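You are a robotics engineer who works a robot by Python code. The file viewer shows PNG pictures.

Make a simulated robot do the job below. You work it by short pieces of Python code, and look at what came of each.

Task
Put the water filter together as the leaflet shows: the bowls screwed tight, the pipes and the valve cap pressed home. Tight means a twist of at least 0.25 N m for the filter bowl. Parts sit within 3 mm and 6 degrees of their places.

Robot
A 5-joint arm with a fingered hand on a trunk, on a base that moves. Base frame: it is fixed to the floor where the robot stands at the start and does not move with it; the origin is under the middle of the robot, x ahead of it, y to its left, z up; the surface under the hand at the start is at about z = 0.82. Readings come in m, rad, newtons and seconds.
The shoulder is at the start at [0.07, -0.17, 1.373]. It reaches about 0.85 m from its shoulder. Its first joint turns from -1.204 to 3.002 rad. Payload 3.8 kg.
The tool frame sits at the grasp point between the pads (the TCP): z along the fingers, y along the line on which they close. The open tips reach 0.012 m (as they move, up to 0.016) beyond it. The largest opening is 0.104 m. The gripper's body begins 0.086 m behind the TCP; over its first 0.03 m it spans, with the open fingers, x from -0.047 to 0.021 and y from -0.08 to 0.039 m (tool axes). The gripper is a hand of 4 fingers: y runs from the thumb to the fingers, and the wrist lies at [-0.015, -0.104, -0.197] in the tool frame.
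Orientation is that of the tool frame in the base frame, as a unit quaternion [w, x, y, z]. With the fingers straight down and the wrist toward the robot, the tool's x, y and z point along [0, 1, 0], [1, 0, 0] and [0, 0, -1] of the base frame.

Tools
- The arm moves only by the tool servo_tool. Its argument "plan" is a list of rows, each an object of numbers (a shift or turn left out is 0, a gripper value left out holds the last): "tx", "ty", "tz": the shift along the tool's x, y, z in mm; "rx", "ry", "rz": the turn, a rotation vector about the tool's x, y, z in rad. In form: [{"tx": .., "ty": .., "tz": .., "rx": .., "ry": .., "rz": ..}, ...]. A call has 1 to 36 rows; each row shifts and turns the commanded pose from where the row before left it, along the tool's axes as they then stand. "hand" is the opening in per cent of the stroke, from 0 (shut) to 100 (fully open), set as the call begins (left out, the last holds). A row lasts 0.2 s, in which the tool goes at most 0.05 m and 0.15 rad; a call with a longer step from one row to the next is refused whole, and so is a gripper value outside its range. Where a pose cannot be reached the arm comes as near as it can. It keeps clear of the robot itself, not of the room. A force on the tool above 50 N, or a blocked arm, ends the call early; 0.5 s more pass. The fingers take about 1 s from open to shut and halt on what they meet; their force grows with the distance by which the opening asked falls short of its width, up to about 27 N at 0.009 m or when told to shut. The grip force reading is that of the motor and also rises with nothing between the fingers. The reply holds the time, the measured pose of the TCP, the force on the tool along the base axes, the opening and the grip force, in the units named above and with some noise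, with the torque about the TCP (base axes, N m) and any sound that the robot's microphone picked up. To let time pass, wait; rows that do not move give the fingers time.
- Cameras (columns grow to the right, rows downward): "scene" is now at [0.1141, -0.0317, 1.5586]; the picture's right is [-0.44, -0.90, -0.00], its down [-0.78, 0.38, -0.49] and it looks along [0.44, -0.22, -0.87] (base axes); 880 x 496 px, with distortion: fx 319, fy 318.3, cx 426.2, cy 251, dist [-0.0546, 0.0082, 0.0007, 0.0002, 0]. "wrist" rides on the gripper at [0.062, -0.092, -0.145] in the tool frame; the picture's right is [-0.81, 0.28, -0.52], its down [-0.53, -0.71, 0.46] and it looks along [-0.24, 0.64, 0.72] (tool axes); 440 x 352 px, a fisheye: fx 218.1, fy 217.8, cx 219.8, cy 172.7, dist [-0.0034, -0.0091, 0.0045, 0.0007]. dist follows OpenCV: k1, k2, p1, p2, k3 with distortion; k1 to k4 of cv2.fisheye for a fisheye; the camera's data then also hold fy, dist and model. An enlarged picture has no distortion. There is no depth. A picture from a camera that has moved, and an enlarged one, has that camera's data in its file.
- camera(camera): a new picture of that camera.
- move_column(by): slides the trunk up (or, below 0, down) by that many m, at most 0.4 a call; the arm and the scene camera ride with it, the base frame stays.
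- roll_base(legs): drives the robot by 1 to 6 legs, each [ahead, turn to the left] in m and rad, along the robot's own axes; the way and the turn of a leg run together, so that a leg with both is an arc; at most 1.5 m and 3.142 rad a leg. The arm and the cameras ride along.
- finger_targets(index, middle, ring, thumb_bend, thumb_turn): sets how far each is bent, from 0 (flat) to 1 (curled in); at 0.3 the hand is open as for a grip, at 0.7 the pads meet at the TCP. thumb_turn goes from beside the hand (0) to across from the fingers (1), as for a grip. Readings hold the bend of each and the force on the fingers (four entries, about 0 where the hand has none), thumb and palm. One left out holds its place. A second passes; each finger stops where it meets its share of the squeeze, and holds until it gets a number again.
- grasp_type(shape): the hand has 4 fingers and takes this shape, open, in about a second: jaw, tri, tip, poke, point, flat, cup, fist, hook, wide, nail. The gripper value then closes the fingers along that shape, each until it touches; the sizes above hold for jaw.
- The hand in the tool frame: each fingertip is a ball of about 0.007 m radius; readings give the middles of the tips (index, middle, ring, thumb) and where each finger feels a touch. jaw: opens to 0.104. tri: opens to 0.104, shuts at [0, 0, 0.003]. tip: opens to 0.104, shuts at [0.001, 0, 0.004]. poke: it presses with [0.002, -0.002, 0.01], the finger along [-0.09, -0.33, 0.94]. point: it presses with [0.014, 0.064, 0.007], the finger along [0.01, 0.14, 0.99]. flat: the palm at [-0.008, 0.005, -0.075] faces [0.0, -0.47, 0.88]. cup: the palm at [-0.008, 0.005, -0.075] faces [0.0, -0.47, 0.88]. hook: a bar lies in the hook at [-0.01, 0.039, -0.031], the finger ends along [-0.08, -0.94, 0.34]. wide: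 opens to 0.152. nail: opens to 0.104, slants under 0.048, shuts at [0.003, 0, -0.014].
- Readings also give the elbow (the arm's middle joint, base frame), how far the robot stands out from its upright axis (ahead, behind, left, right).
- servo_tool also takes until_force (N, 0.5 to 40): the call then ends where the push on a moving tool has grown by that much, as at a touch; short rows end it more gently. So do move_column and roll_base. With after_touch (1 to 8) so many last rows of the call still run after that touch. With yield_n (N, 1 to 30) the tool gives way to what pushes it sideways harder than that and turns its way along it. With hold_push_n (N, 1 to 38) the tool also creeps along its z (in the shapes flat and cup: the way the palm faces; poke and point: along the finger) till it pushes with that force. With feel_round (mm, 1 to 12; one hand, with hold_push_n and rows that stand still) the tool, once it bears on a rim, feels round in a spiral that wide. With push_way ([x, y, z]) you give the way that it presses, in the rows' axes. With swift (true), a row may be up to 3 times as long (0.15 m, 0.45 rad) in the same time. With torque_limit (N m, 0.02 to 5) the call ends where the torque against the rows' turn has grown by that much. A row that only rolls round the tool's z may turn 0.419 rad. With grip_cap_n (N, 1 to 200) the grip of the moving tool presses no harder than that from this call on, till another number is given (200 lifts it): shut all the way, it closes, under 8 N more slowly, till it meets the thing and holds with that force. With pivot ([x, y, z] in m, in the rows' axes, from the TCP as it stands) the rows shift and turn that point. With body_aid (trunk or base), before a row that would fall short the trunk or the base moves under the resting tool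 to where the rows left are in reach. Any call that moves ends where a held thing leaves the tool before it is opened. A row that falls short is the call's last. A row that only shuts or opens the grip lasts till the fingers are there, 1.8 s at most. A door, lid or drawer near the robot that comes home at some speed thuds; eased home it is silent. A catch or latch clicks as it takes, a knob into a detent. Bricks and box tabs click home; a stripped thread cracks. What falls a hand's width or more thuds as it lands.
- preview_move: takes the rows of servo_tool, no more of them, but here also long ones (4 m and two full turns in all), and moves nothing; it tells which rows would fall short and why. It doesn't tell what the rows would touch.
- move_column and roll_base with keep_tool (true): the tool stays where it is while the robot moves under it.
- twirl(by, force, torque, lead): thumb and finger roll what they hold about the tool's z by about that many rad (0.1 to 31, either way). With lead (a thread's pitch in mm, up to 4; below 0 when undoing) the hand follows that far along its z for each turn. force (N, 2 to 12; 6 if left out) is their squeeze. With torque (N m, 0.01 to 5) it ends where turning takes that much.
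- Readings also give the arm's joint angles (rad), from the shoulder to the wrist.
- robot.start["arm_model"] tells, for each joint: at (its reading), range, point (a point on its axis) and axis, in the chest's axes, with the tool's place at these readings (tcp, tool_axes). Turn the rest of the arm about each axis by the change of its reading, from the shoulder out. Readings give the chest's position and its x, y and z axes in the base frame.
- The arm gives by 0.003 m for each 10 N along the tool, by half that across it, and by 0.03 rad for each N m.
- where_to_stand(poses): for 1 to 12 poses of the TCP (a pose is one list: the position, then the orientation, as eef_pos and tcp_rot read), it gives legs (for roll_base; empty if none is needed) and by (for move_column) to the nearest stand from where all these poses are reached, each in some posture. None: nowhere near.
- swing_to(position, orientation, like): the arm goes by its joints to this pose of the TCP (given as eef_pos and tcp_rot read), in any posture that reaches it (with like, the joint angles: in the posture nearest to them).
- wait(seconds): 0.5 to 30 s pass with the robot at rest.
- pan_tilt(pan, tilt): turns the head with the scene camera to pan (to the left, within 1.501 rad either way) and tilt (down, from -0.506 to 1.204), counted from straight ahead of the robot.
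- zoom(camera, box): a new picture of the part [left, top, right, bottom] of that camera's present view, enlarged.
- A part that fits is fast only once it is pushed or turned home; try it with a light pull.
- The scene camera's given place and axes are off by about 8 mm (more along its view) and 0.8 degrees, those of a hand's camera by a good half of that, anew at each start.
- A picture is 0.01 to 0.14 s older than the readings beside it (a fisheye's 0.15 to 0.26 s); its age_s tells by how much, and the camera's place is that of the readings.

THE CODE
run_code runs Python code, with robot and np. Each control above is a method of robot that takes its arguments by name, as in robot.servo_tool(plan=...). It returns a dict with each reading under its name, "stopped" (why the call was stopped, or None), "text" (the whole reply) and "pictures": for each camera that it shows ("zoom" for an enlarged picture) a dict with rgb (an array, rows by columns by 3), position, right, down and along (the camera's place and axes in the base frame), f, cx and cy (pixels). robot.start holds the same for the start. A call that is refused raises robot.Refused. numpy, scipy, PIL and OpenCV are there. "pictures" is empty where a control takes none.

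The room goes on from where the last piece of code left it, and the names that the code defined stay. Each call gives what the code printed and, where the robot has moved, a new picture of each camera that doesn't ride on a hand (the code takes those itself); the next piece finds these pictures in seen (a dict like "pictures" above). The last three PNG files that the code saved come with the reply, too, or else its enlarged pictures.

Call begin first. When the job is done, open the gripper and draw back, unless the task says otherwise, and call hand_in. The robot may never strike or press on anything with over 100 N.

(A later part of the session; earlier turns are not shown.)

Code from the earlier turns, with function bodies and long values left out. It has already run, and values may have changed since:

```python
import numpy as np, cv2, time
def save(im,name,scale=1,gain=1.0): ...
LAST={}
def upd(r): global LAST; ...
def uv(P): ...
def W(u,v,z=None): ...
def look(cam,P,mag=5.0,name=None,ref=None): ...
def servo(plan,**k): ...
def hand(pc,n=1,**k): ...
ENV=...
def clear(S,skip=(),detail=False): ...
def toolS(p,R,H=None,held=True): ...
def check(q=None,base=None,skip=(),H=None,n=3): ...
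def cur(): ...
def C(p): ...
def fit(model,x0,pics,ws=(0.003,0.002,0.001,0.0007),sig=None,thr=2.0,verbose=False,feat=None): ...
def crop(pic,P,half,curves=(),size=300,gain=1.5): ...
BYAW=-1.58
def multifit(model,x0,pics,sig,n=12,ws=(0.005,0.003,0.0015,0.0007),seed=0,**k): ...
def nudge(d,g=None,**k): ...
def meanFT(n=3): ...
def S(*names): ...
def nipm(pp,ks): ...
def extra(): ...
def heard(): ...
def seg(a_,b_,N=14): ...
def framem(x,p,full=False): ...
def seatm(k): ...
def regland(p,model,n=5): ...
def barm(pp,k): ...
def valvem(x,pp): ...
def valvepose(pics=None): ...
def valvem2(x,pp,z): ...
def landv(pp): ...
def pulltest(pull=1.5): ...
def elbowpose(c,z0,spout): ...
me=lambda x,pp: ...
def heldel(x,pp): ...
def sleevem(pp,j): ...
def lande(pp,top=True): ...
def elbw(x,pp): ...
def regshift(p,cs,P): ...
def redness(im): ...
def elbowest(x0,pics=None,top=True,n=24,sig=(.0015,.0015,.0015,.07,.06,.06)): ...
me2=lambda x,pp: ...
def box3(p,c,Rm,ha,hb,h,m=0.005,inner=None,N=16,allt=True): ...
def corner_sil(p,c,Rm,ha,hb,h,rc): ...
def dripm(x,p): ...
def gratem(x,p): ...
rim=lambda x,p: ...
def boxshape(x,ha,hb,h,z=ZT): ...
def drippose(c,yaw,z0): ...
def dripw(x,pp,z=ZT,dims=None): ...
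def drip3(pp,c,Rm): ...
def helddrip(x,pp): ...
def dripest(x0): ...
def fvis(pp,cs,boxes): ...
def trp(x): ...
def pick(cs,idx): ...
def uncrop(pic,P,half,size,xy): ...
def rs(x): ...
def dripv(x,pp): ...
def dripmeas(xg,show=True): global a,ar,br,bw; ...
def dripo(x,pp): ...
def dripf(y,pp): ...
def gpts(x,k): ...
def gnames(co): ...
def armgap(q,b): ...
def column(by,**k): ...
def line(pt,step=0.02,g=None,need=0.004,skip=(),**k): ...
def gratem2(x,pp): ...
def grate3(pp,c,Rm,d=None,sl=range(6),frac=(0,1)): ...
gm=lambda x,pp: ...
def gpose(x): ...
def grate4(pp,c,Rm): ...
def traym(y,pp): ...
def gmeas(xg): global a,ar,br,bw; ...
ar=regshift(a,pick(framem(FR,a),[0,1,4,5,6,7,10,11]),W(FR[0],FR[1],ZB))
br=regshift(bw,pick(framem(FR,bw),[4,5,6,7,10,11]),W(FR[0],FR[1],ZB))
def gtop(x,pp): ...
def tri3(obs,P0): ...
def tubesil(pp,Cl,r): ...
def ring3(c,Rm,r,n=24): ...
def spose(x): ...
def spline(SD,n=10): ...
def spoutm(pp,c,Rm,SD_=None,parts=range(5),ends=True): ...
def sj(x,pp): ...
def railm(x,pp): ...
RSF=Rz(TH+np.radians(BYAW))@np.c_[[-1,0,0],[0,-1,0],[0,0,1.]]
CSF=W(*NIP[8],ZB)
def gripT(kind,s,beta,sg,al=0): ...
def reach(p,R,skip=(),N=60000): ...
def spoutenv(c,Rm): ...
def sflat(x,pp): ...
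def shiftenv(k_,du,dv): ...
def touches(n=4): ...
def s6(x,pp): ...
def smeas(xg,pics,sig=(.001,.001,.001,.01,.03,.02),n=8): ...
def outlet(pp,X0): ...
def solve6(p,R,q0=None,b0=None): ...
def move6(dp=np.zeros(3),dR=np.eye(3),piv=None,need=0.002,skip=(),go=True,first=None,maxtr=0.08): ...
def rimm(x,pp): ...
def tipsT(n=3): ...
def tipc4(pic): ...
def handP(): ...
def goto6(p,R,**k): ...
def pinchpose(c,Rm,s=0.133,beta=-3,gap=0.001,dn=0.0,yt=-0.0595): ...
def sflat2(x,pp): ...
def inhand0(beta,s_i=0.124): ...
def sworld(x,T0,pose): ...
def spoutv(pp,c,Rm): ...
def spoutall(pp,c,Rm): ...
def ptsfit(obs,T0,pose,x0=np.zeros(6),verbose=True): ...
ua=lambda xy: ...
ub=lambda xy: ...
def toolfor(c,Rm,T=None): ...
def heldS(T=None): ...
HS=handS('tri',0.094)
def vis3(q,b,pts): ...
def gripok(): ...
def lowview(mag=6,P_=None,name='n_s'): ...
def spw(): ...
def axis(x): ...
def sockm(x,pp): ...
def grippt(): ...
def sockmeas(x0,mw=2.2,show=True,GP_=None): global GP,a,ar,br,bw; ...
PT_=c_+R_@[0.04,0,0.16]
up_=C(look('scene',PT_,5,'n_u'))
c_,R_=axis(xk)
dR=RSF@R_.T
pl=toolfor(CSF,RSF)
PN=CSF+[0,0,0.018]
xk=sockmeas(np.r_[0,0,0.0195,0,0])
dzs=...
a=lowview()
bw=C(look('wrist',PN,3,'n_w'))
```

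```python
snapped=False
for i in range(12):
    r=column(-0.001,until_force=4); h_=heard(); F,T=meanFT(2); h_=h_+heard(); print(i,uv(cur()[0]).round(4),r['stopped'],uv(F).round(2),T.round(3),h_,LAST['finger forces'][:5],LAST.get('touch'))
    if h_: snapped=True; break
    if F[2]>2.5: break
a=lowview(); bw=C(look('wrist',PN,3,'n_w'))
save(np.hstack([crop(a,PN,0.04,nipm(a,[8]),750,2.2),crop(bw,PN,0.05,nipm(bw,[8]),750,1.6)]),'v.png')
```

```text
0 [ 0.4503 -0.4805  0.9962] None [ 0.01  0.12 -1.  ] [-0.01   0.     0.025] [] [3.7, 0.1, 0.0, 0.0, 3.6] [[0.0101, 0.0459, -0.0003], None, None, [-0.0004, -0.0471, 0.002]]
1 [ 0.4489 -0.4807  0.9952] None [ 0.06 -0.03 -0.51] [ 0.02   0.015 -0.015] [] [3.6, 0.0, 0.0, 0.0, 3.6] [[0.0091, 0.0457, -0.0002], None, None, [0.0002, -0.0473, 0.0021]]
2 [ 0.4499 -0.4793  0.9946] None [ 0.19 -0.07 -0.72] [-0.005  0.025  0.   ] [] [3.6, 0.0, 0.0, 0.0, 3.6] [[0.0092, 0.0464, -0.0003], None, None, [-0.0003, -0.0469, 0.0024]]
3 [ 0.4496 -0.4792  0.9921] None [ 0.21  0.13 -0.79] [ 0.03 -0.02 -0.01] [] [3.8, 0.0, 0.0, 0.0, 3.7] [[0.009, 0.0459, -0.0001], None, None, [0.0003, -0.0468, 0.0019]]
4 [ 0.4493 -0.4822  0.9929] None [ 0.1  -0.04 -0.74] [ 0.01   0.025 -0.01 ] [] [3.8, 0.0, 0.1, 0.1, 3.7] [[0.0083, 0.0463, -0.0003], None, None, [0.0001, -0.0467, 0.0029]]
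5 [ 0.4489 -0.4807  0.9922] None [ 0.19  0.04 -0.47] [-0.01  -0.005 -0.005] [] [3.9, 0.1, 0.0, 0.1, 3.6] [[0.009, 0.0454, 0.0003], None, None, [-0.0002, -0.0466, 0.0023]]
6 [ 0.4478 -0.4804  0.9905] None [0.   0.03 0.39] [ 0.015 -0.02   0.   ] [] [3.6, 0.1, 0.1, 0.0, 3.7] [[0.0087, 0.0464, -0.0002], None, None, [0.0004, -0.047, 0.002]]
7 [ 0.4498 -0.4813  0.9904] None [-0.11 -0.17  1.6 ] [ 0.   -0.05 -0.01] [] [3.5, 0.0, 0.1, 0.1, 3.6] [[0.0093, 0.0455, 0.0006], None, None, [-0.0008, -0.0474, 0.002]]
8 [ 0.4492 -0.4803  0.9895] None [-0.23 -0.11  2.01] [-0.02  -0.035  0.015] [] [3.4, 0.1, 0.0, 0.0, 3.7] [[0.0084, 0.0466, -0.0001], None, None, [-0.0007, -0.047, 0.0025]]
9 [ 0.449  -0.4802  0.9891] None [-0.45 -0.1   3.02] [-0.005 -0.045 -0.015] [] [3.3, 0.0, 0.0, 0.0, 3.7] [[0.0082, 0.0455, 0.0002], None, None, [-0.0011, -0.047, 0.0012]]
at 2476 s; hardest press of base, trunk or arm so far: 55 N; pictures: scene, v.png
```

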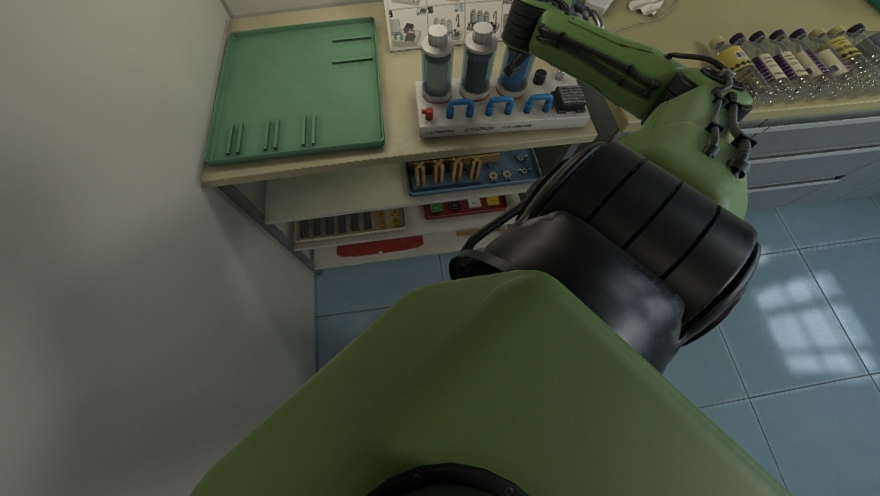

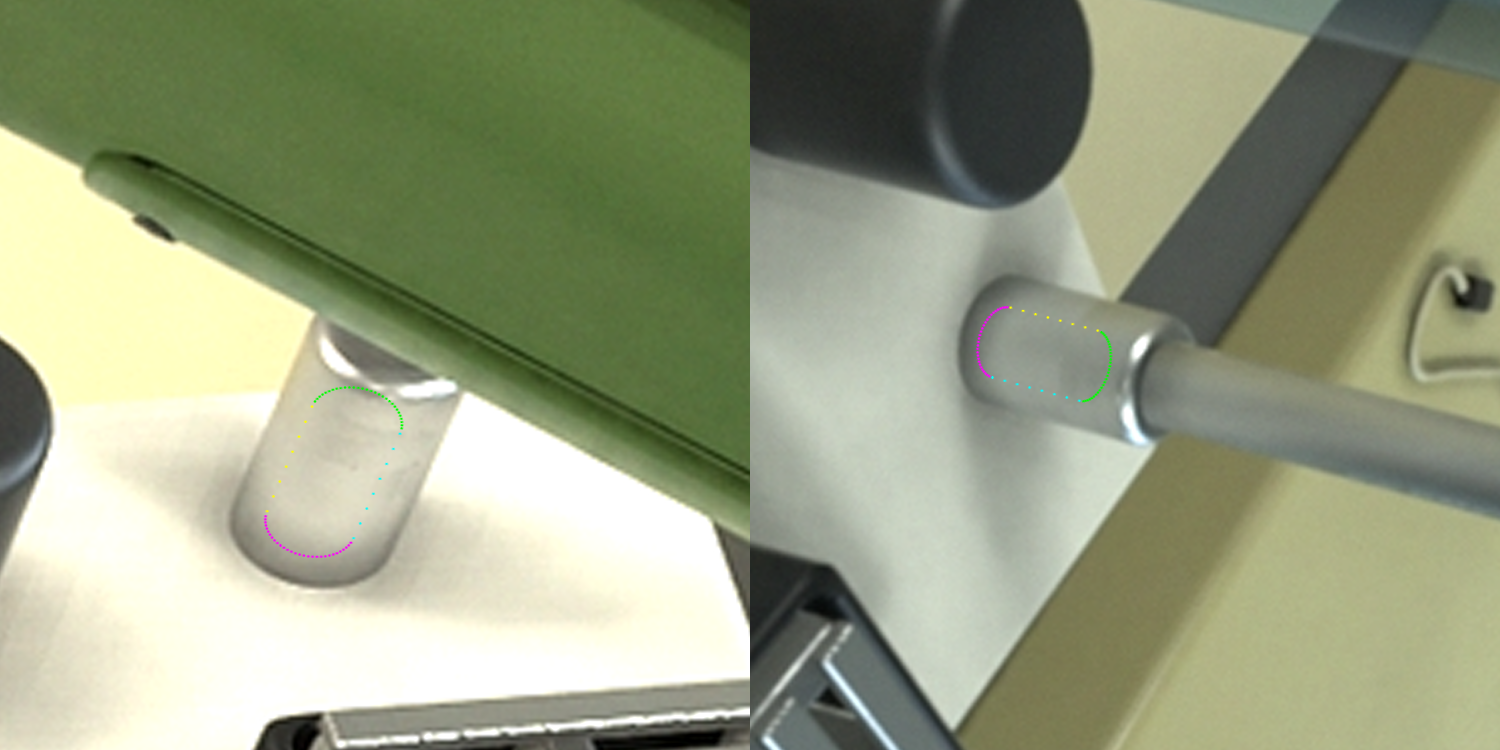

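```python
def spoutstate():
    G=grippt(); g=uv(G[0]-CSF); e1=uv(G[1]-G[0]); F,T=meanFT(1)
    print('lean',np.degrees(g[:2]/g[2]).round(1),'s',(g[2]*1e3).round(1),(uv(G[1]-CSF)[2]*1e3).round(1),'yaw %.1f'%(np.degrees(np.arctan2(-e1[1],-e1[0]))-BYAW),'F',uv(F).round(1),LAST['finger forces'][:5],LAST.get('touch'),heard())
r=servo([{}]*4,hand=0,grip_cap_n=8); print(heard()); spoutstate()
for i in range(6):
    r=column(-0.0008,until_force=4); h_=heard(); F,T=meanFT(1); h_=h_+heard(); print(i,uv(cur()[0]).round(4),r['stopped'],uv(F).round(2),T.round(3),h_,LAST['finger forces'][:5],LAST.get('touch'))
    if h_: snapped=True; break
    if F[2]>6.5: break
spoutstate(); print(snapped)
```

```text
[]
lean [-1.1 -0.3] s 124.5 129.2 yaw 0.2 F [-0.6 -0.3  3.7] [5.4, 0.7, 0.1, 0.0, 6.5] [[0.0084, 0.0452, 0.0001], [-0.0073, 0.0443, -0.004], None, [-0.0012, -0.0469, 0.0022]] []
0 [ 0.4486 -0.4812  0.9886] None [ 1.52 -0.91  4.56] [-0.01 -0.06 -0.07] ['heard: snap'] [6.5, 1.2, 0.0, 0.0, 6.1] [[0.0082, 0.0454, 0.0002], [-0.0077, 0.0454, -0.0049], None, [-0.0023, -0.0472, 0.0025]]
lean [-0.8 -0.7] s 124.0 129.4 yaw 0.8 F [ 1.7 -1.3  4.7] [6.5, 1.2, 0.1, 0.0, 6.1] [[0.0079, 0.0459, -0.0002], [-0.0083, 0.0454, -0.0053], None, [-0.0026, -0.0472, 0.002]] []
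True
at 2482 s; hardest press of base, trunk or arm so far: 55 N; pictures: scene
```

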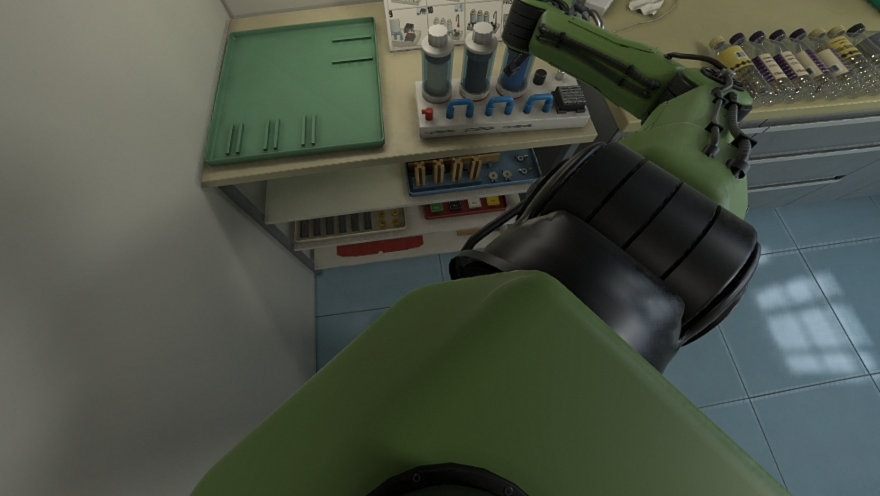

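```python
for i in range(9):
    r=column(0.001); F,T=meanFT(1); print(i,uv(cur()[0]).round(4),uv(F).round(2),heard(),LAST['finger forces'][:5])
    if F[2]<-2.2: break
a=lowview(); bw=C(look('wrist',PN,3,'n_w'))
save(np.hstack([crop(a,PN,0.04,nipm(a,[8]),750,2.2),crop(bw,PN,0.05,nipm(bw,[8]),750,1.6)]),'v.png')
column(-0.0015); print(meanFT(1))
```

```text
0 [ 0.4489 -0.4812  0.9888] [ 0.98 -1.74  3.92] [] [6.7, 0.8, 0.1, 0.1, 6.0]
1 [ 0.4487 -0.479   0.9887] [-0.86 -0.17  1.53] [] [5.7, 0.2, 0.0, 0.1, 6.4]
2 [ 0.4503 -0.48    0.9892] [-0.46  0.14  0.07] [] [5.9, 0.5, 0.0, 0.0, 6.4]
3 [ 0.4488 -0.4803  0.9891] [ 0.46  0.23 -0.8 ] [] [5.9, 0.5, 0.1, 0.0, 6.5]
4 [ 0.4489 -0.481   0.9906] [ 0.14  0.53 -1.32] [] [6.0, 0.4, 0.0, 0.0, 6.5]
5 [ 0.4494 -0.4797  0.9927] [ 0.18 -0.3  -0.42] [] [6.0, 0.3, 0.0, 0.0, 6.4]
6 [ 0.45   -0.4797  0.9926] [ 0.43  0.07 -0.75] [] [5.7, 0.6, 0.0, 0.0, 5.7]
7 [ 0.4493 -0.4805  0.9935] [ 0.08  0.07 -0.49] [] [6.1, 0.5, 0.0, 0.0, 6.1]
8 [ 0.4497 -0.4808  0.9939] [ 0.16  0.01 -0.9 ] [] [5.6, 0.3, 0.0, 0.0, 6.0]
(array([ 0.34, -0.19, -0.29]), array([ 0.  , -0.01,  0.  ]))
at 2494 s; hardest press of base, trunk or arm so far: 55 N; pictures: scene, v.png
```

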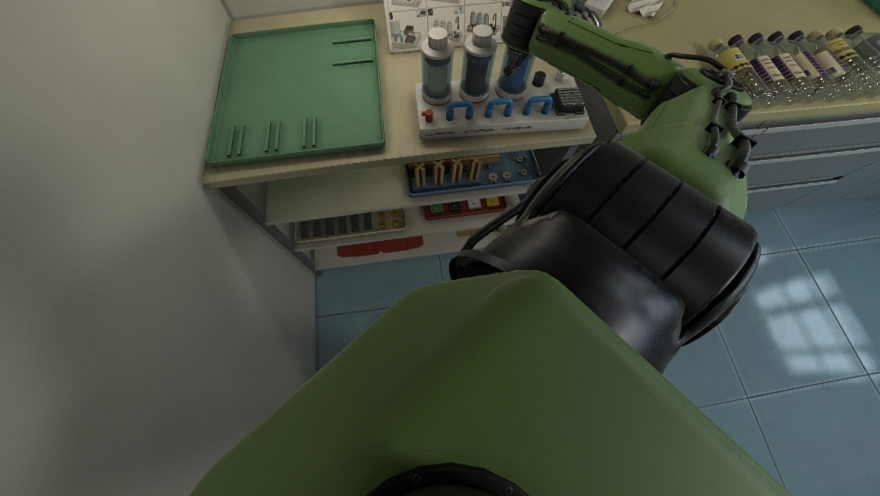

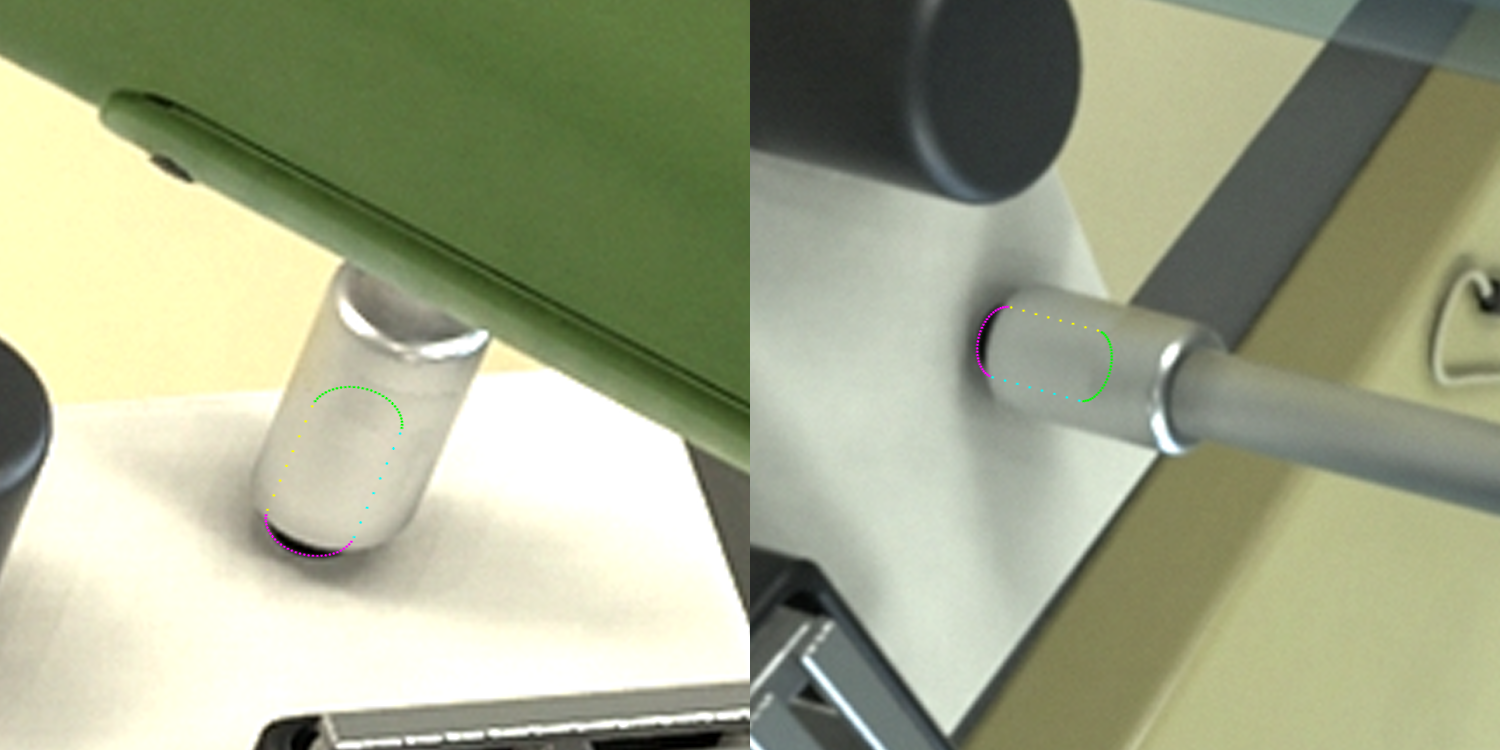

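```python
nudge([0.0007,-0.0005,0]); snapped=False
for i in range(14):
    F,T=meanFT(1)
    r=column(-0.001 if F[2]<2 else -0.0007,until_force=4); h_=heard(); F,T=meanFT(1); h_=h_+heard(); print(i,uv(cur()[0]).round(4),r['stopped'],uv(F).round(2),T.round(3),h_,LAST['finger forces'][:5])
    if h_: snapped=True; break
    if F[2]>7: break
print(meanFT(3)); spoutstate(); print(snapped)
```

```text
0 [ 0.4498 -0.4807  0.9942] None [-0.5   0.1  -0.62] [-0.02  0.03  0.04] [] [5.6, 0.2, 0.0, 0.0, 5.9]
1 [ 0.4512 -0.4807  0.9916] None [ 0.4   0.3  -0.47] [ 0.   -0.01  0.02] [] [5.7, 0.3, 0.0, 0.0, 5.9]
2 [ 0.4497 -0.481   0.9916] None [-0.06 -0.14 -0.37] [ 0.02  0.02 -0.01] [] [5.8, 0.4, 0.0, 0.0, 6.2]
3 [ 0.4497 -0.4805  0.991 ] None [-0.09 -0.4   0.5 ] [0.01 0.03 0.  ] [] [5.7, 0.5, 0.1, 0.0, 6.4]
4 [ 0.4508 -0.4798  0.9884] None [-0.33 -0.07  2.18] [-0.05 -0.02  0.  ] [] [5.7, 0.6, 0.1, 0.1, 6.5]
5 [ 0.4504 -0.4799  0.9886] None [-0.48 -0.07  2.56] [-0.05 -0.08  0.02] [] [5.5, 0.2, 0.0, 0.0, 5.9]
6 [ 0.4484 -0.4792  0.9887] None [-0.86 -0.44  3.18] [ 0.01 -0.07 -0.01] [] [5.4, 0.2, 0.1, 0.1, 6.0]
7 [ 0.4484 -0.479   0.9882] None [-1.01 -0.32  4.05] [ 0.02 -0.05 -0.01] [] [5.3, 1.0, 0.0, 0.1, 6.5]
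8 [ 0.4489 -0.4808  0.9883] None [-0.9  -0.26  4.52] [-0.04 -0.1   0.01] [] [5.8, 0.4, 0.0, 0.1, 6.8]
9 [ 0.4491 -0.4808  0.9879] None [-1.19 -0.29  5.98] [ 0.01 -0.08 -0.03] [] [5.7, 0.4, 0.1, 0.0, 6.8]
10 [ 0.448  -0.4797  0.9877] None [-1.42 -0.42  5.62] [ 0.02 -0.07 -0.03] [] [5.5, 0.2, 0.1, 0.0, 6.5]
11 [ 0.4475 -0.4791  0.9864] None [-1.82 -0.5   5.87] [ 0.   -0.03 -0.01] [] [5.3, 0.0, 0.0, 0.0, 6.4]
12 [ 0.4491 -0.4804  0.9866] None [-1.69  0.37  6.27] [ 0.   -0.02 -0.03] [] [5.2, 0.1, 0.0, 0.0, 6.5]
13 [ 0.4489 -0.4801  0.9848] None [-2.02  0.11  5.93] [-0.02  0.03  0.  ] [] [5.0, 0.1, 0.0, 0.1, 6.9]
(array([-2.01  ,  0.23  ,  6.3867]), array([ 0.02  , -0.02  , -0.0133]))
lean [-1.   0.2] s 121.2 125.6 yaw 1.9 F [-1.8 -0.5  6.5] [5.6, 0.1, 0.0, 0.1, 7.1] [[0.0079, 0.0442, -0.0005], None, None, [-0.0017, -0.0483, 0.0031]] []
False
at 2520 s; hardest press of base, trunk or arm so far: 55 N; pictures: scene
```

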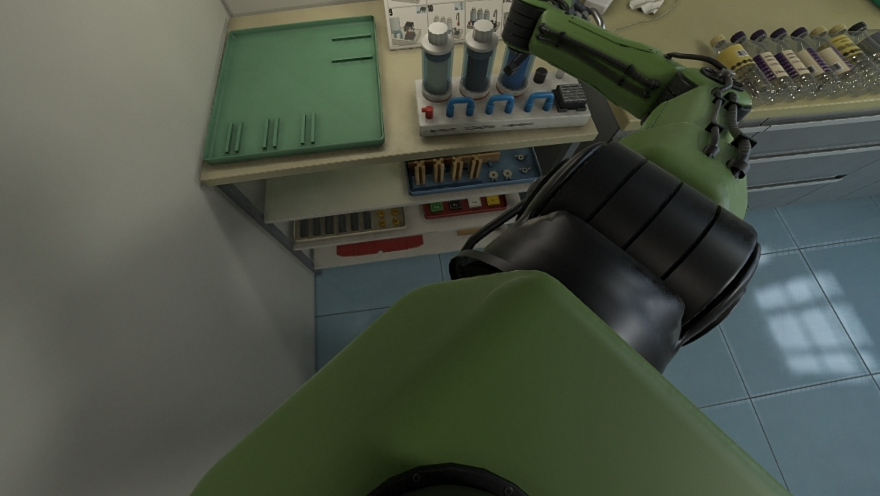

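```python
PN=CSF+[0,0,0.012]
a=lowview(); bw=C(look('wrist',PN+[0,0,0.03],1.6,'n_w'))
ar=a; br=bw
xk=multifit(sockm,np.r_[0,0,0,-0.017,0],[a,bw],[.0005,.0005,.0005,.015,.015],n=10,ws=(0.002,0.001,0.0006)); print((xk[:3]*1e3).round(1),np.degrees(xk[3:]).round(1),fit.info)
save(np.hstack([crop(a,PN,0.03,sockm(np.zeros(5),a),750,2.0),crop(bw,PN+[0,0,0.03],0.075,sockm(np.zeros(5),bw),750,1.6)]),'v.png')
for i in range(5):
    r=column(0.001); F,T=meanFT(1); print(i,uv(cur()[0]).round(4),uv(F).round(2),heard(),LAST['finger forces'][:5],LAST.get('touch'))
    if F[2]<0.6: break
```

```text
[ 2.8 -1.5 -2.6] [ 0.3 -1. ] inl 0.60 med 0.22mm
0 [ 0.4492 -0.4801  0.9851] [-1.72 -0.33  5.06] [] [5.3, 0.0, 0.0, 0.0, 6.9] [[0.0085, 0.0449, -0.0025], None, None, [-0.0019, -0.0479, 0.0028]]
1 [ 0.449  -0.4804  0.9847] [-1.52 -0.32  3.79] [] [5.3, 0.1, 0.0, 0.0, 6.8] [[0.0073, 0.0457, -0.0024], None, None, [-0.0021, -0.0481, 0.0023]]
2 [ 0.4496 -0.4794  0.9867] [-1.06  0.24  2.62] [] [5.4, 0.1, 0.1, 0.0, 6.6] [[0.0096, 0.0451, -0.0022], None, None, [-0.001, -0.0459, 0.0032]]
3 [ 0.4497 -0.4805  0.9863] [-1.05 -0.04  1.93] [] [5.5, 0.1, 0.1, 0.0, 6.7] [[0.0093, 0.0456, -0.0014], None, None, [-0.0011, -0.047, 0.0033]]
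4 [ 0.4493 -0.4815  0.9876] [-0.61 -0.23  0.88] [] [5.7, 0.1, 0.0, 0.0, 6.4] [[0.0092, 0.0444, -0.0021], None, None, [-0.0011, -0.0469, 0.0026]]
at 2525 s; hardest press of base, trunk or arm so far: 55 N; pictures: scene, v.png
```

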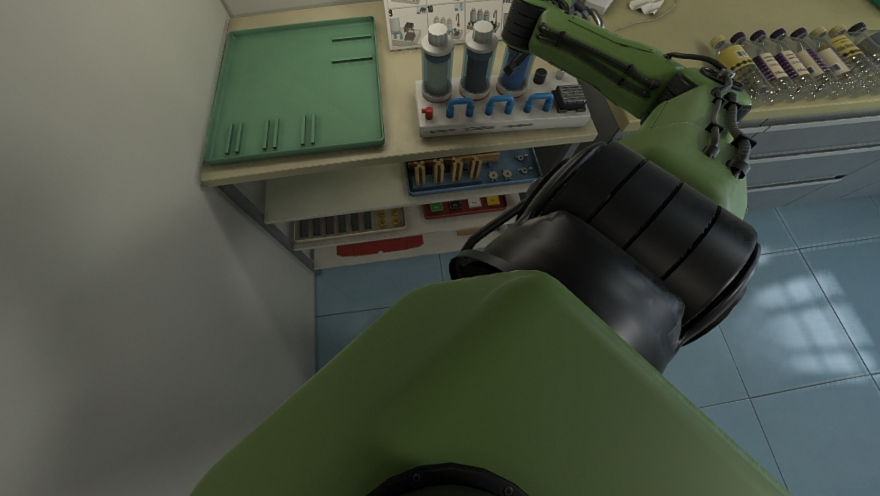

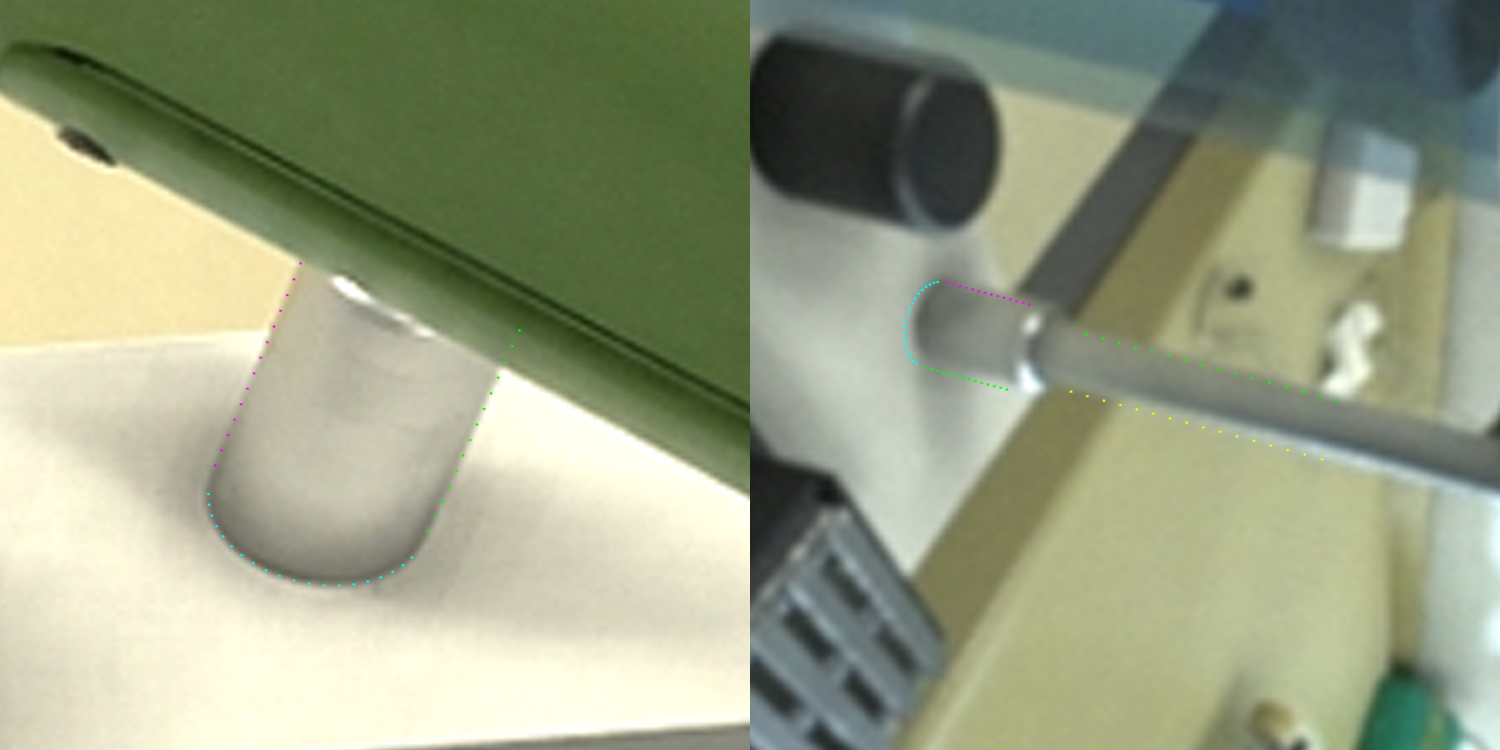

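```python
spoutstate()
print(uv(cur()[0]), cur()[1].round(3), LAST['opening'])
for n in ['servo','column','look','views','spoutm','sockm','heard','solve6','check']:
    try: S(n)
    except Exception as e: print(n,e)
a=lowview(2.0,PN+[0,0,0.06]); bw=C(look('wrist',PN+[0,0,0.06],1.2,'n_w'))
```

```text
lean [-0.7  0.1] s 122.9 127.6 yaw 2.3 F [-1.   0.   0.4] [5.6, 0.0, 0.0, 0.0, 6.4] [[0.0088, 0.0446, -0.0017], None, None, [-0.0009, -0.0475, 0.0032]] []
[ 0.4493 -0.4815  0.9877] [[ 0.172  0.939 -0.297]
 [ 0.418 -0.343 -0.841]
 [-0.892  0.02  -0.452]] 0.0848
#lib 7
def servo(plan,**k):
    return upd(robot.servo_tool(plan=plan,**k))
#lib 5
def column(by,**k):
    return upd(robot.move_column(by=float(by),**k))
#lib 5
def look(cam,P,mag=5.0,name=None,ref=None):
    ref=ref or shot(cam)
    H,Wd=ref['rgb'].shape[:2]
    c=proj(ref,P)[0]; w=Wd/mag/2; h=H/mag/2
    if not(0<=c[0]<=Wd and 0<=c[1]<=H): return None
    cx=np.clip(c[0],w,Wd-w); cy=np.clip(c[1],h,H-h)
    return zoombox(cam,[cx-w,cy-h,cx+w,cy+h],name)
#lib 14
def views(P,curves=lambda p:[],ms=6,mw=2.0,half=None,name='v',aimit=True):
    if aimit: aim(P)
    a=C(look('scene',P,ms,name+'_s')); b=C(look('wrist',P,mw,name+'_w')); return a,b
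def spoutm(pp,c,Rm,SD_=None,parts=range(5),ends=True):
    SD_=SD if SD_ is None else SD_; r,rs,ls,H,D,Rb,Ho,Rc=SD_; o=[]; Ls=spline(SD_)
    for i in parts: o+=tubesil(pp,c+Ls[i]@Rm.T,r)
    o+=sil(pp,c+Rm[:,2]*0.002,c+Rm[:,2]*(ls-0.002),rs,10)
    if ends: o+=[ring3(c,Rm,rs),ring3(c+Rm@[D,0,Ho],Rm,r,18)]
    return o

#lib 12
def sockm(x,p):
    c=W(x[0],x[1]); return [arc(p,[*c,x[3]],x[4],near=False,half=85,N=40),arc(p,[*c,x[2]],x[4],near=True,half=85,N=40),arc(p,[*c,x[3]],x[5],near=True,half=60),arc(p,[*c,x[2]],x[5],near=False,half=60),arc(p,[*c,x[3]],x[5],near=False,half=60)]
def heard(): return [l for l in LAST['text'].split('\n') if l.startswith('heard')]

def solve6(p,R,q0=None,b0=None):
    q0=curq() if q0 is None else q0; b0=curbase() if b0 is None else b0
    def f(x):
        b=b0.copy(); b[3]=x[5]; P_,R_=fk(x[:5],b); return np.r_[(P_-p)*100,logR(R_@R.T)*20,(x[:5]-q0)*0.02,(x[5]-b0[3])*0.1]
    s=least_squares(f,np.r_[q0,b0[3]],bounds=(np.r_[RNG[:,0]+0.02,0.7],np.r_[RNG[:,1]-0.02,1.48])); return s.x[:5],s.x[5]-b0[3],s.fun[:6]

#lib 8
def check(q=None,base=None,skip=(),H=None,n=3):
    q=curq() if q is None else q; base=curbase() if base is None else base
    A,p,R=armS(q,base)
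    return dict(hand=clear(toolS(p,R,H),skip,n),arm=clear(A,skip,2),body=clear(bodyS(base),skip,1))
at 2527 s; hardest press of base, trunk or arm so far: 55 N; pictures: scene, 3251_zoom.png, 3253_zoom.png
```

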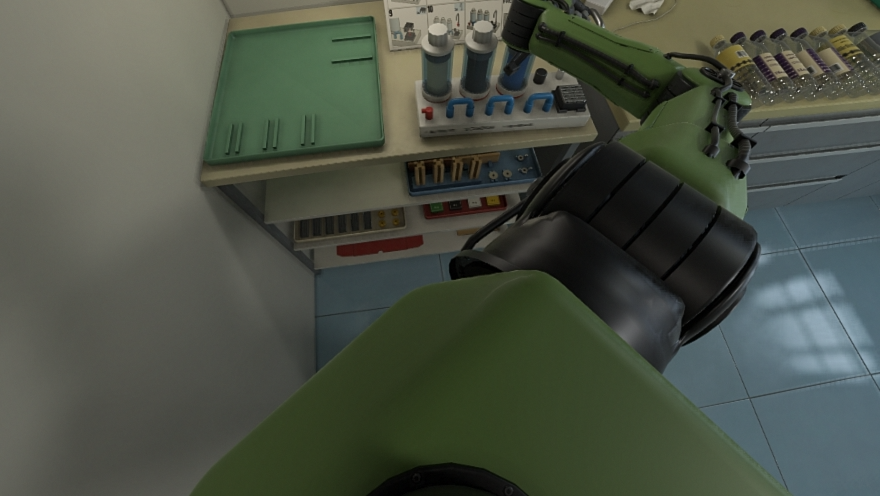

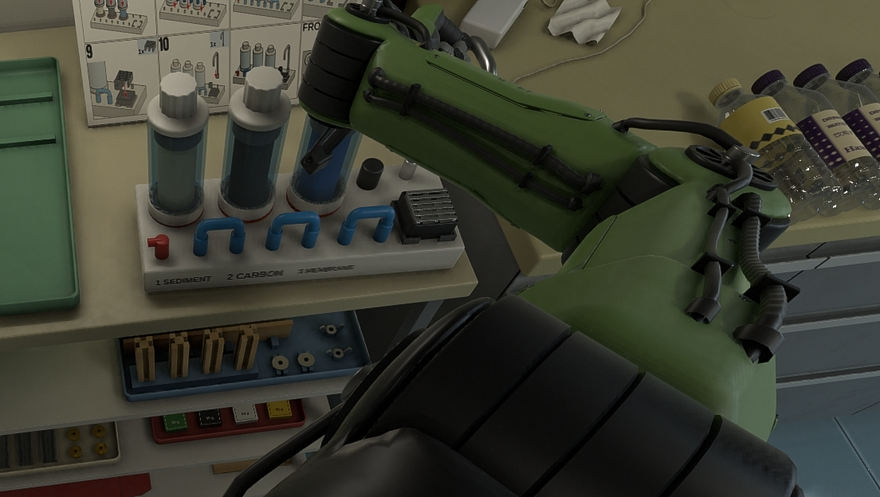

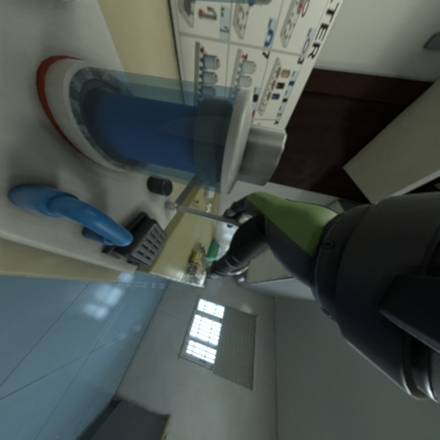

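```python
print(check(skip=('spout',)))
print(list(ENV.keys()))
xk=sockmeas(np.zeros(5))
touches(2)
```

```text
{'hand': [('nips', -0.0126), ('fbase', -0.0032), ('bowl2', 0.0072)], 'arm': [('bowl3', 0.0663), ('bowl2', 0.0703)], 'body': [('wallL', 0.1937)]}
['wallL', 'wallB', 'shelf', 'table', 'counter', 'leaflet', 'trayrim', 'fbase', 'grate', 'spout', 'socks', 'nips', 'frame', 'ringA', 'rails', 'ringC', 'ringB', 'cream', 'black', 'blue', 'cap3', 'cap2', 'cap1', 'bowl1', 'bowl3', 'bowl2', 'cabinet', 'pipe2', 'pipe1', 'pipe3', 'valve', 'elbow', 'drip', 'srails']
  shift scene [0.6 0.4] inl 0.41 med 0.15mm
  shift wrist [-0.4 -0.7] inl 0.29 med 0.27mm
mouth [ 4.2 -3.6 -0.8] lean deg [-1.8  2.7] top shift 2.8 inl 0.75 med 0.14mm grip s 123.4 yaw err 2.4
touch [[8.8, 44.6, -2.2], [nan, nan, nan], [nan, nan, nan], [-1.0, -47.1, 3.4]] ff [5.6 0.  0.  0.  6.5] op 0.0848
tips [[9.4, 49.9, 4.1], [-9.5, 44.3, 3.8], [-24.4, -3.6, -66.1], [-0.3, -53.3, 3.5]]
at 2530 s; hardest press of base, trunk or arm so far: 55 N; pictures: scene, v.png
```

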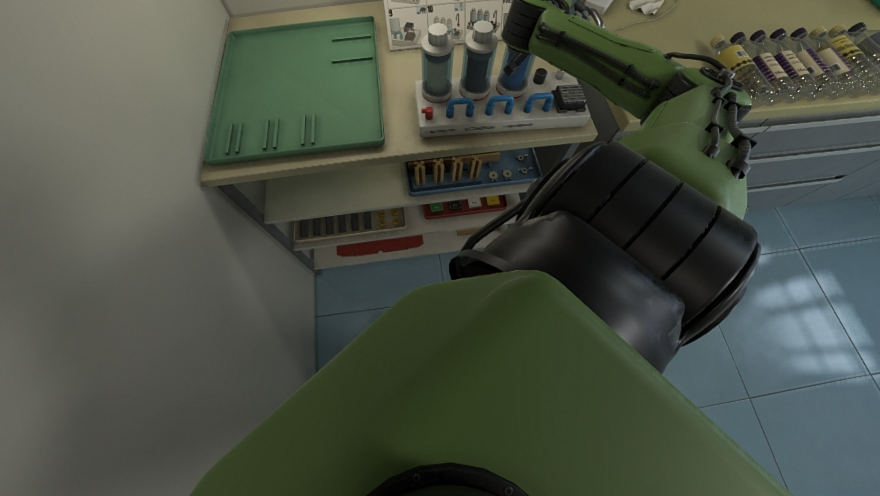

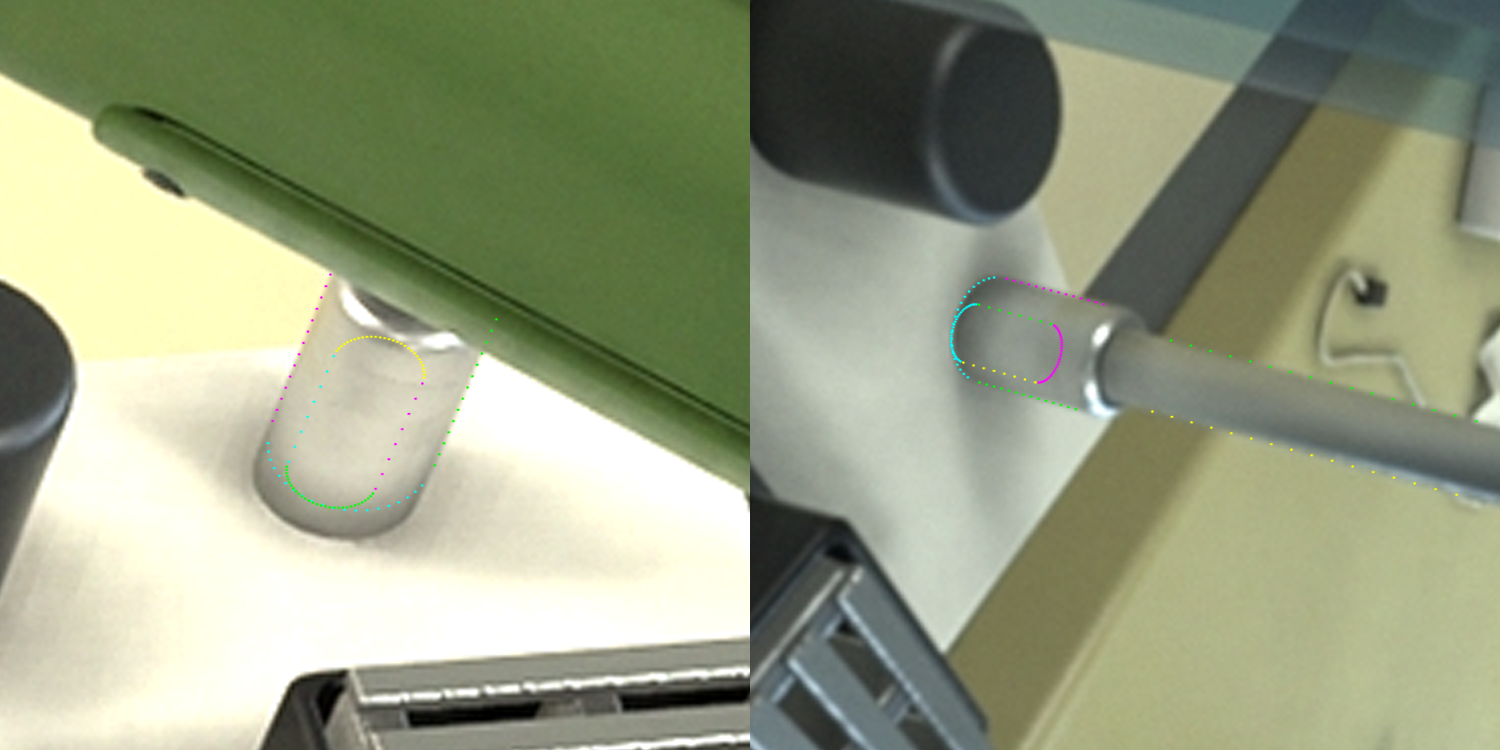

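```python
b0_=C(look('wrist',PN+[0,0,0.05],2.2,'n_w0')); a0_=lowview()
hand(96,4); print(LAST['opening'],heard(),LAST['stopped']); touches(2); F,T=meanFT(1); print(uv(F))
b1_=C(look('wrist',PN+[0,0,0.05],2.2,'n_w1')); a1_=lowview()
save(np.vstack([np.hstack([crop(b0_,PN+[0,0,0.07],0.09,spoutm(b0_,CSF,RSF),700,1.4),crop(b1_,PN+[0,0,0.07],0.09,spoutm(b1_,CSF,RSF),700,1.4)]),np.hstack([crop(a0_,PN,0.04,spoutm(a0_,CSF,RSF),700,1.6),crop(a1_,PN,0.04,spoutm(a1_,CSF,RSF),700,1.6)])]),'v.png')
```

```text
0.1019 [] None
touch None ff [0.  0.  0.  0.1 0.2] op 0.1019
tips [[8.9, 56.5, 4.2], [-9.7, 56.8, 5.1], [-25.5, -7.5, -55.5], [-0.1, -60.3, 2.1]]
[ 0.029  -0.1989 -0.02  ]
at 2533 s; hardest press of base, trunk or arm so far: 55 N; pictures: scene, v.png
```

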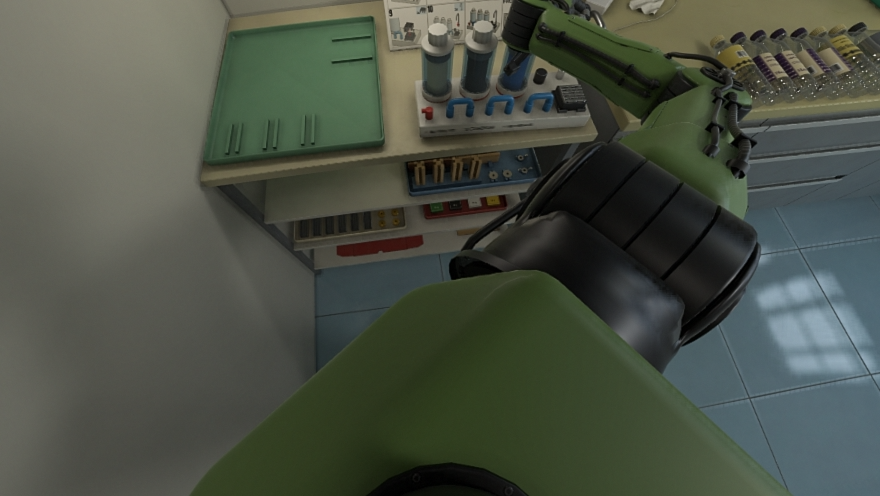

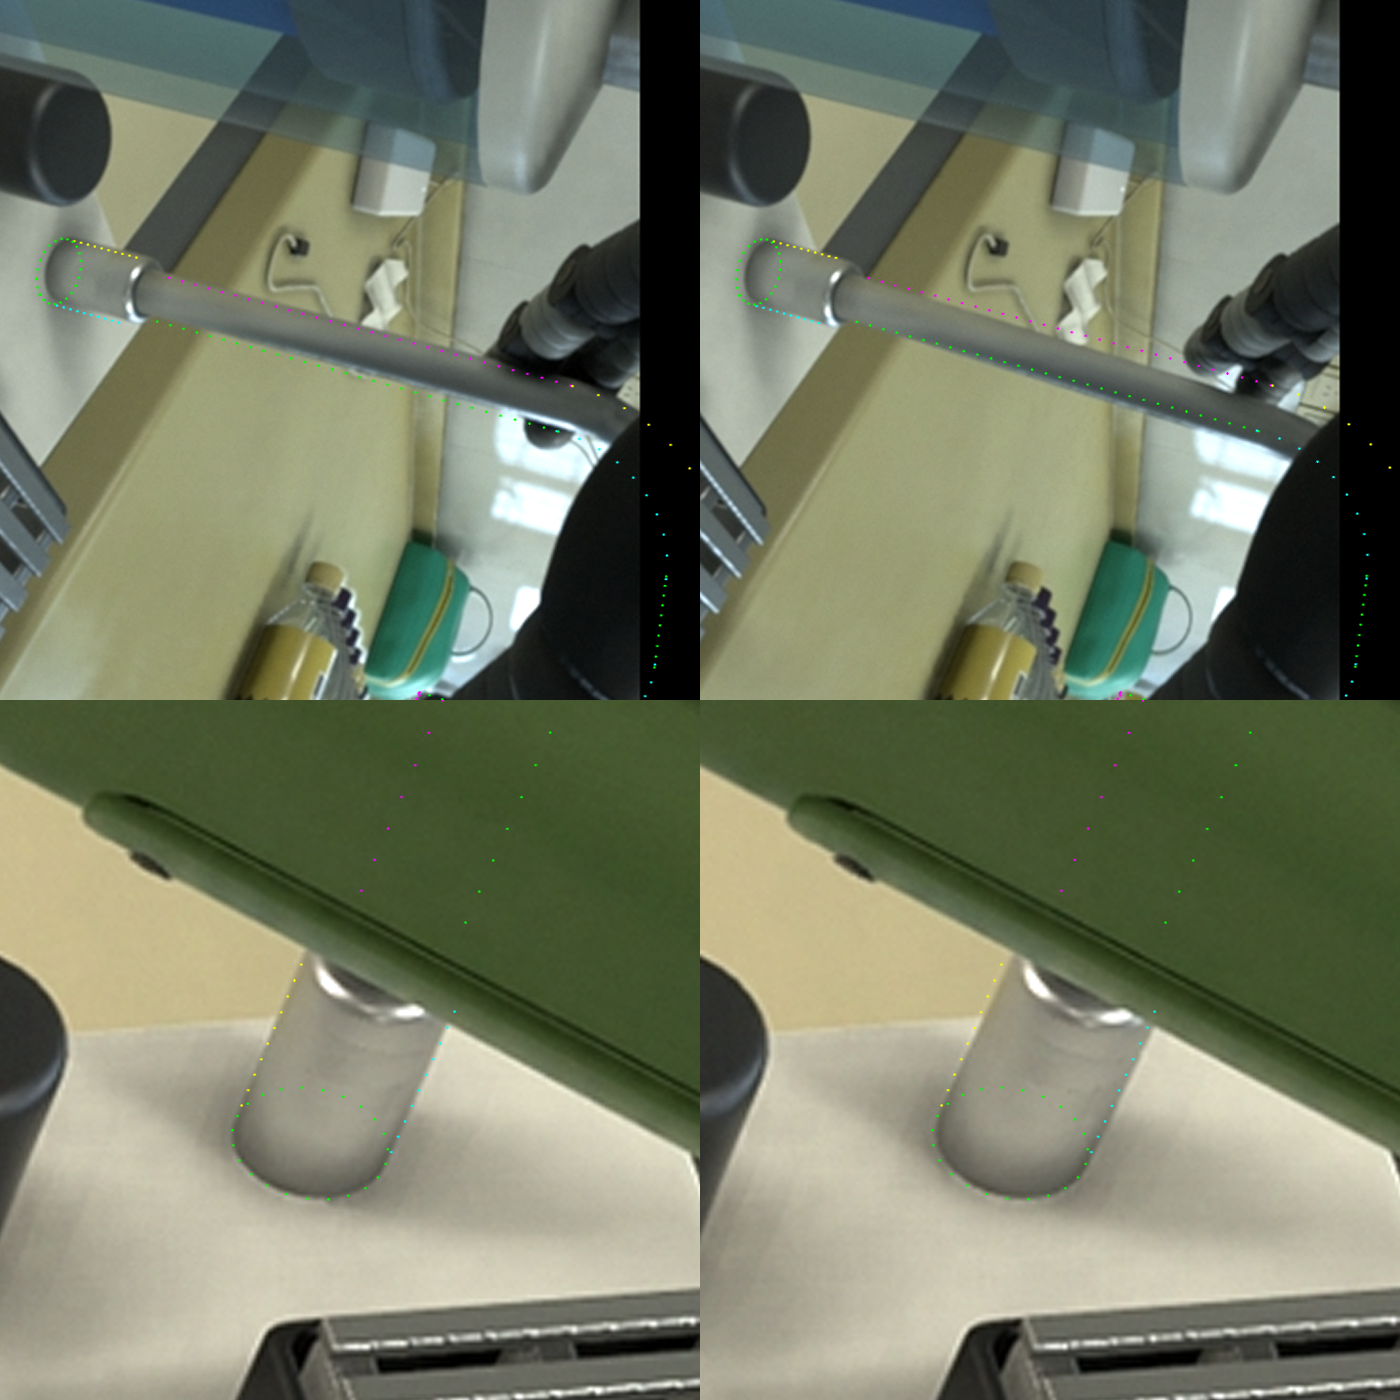

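```python
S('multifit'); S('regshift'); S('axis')
PT=CSF+RSF@[0.04,0,0.15]
a2_=C(look('scene',PT,6,'n_s')); b2_=C(look('wrist',PT,2.0,'n_w'))
def tipm(pp):
    p,R=cur(); return [np.array([p+R@np.array(t)]) for t in LAST['fingertips']]
save(np.hstack([crop(a2_,PT,0.08,spoutm(a2_,CSF,RSF),750,1.8),crop(b2_,PT,0.08,spoutm(b2_,CSF,RSF),750,1.6)]),'v.png')
```

```text
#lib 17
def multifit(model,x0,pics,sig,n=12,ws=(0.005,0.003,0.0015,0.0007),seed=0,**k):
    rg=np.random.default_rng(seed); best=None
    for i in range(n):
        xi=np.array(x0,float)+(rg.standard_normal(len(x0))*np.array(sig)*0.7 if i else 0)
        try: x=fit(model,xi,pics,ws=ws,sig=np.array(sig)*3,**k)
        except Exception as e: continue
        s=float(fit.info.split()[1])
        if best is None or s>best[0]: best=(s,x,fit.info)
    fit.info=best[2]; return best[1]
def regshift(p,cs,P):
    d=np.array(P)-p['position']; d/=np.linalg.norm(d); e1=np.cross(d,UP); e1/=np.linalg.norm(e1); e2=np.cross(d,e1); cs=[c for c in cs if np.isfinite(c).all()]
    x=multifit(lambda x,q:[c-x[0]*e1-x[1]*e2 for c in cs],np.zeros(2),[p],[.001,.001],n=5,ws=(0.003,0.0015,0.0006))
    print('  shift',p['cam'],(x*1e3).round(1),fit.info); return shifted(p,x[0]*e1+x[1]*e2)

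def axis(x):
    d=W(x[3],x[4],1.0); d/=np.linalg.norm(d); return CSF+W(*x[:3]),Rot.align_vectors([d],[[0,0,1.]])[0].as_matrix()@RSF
at 2533 s; hardest press of base, trunk or arm so far: 55 N; pictures: v.png
```

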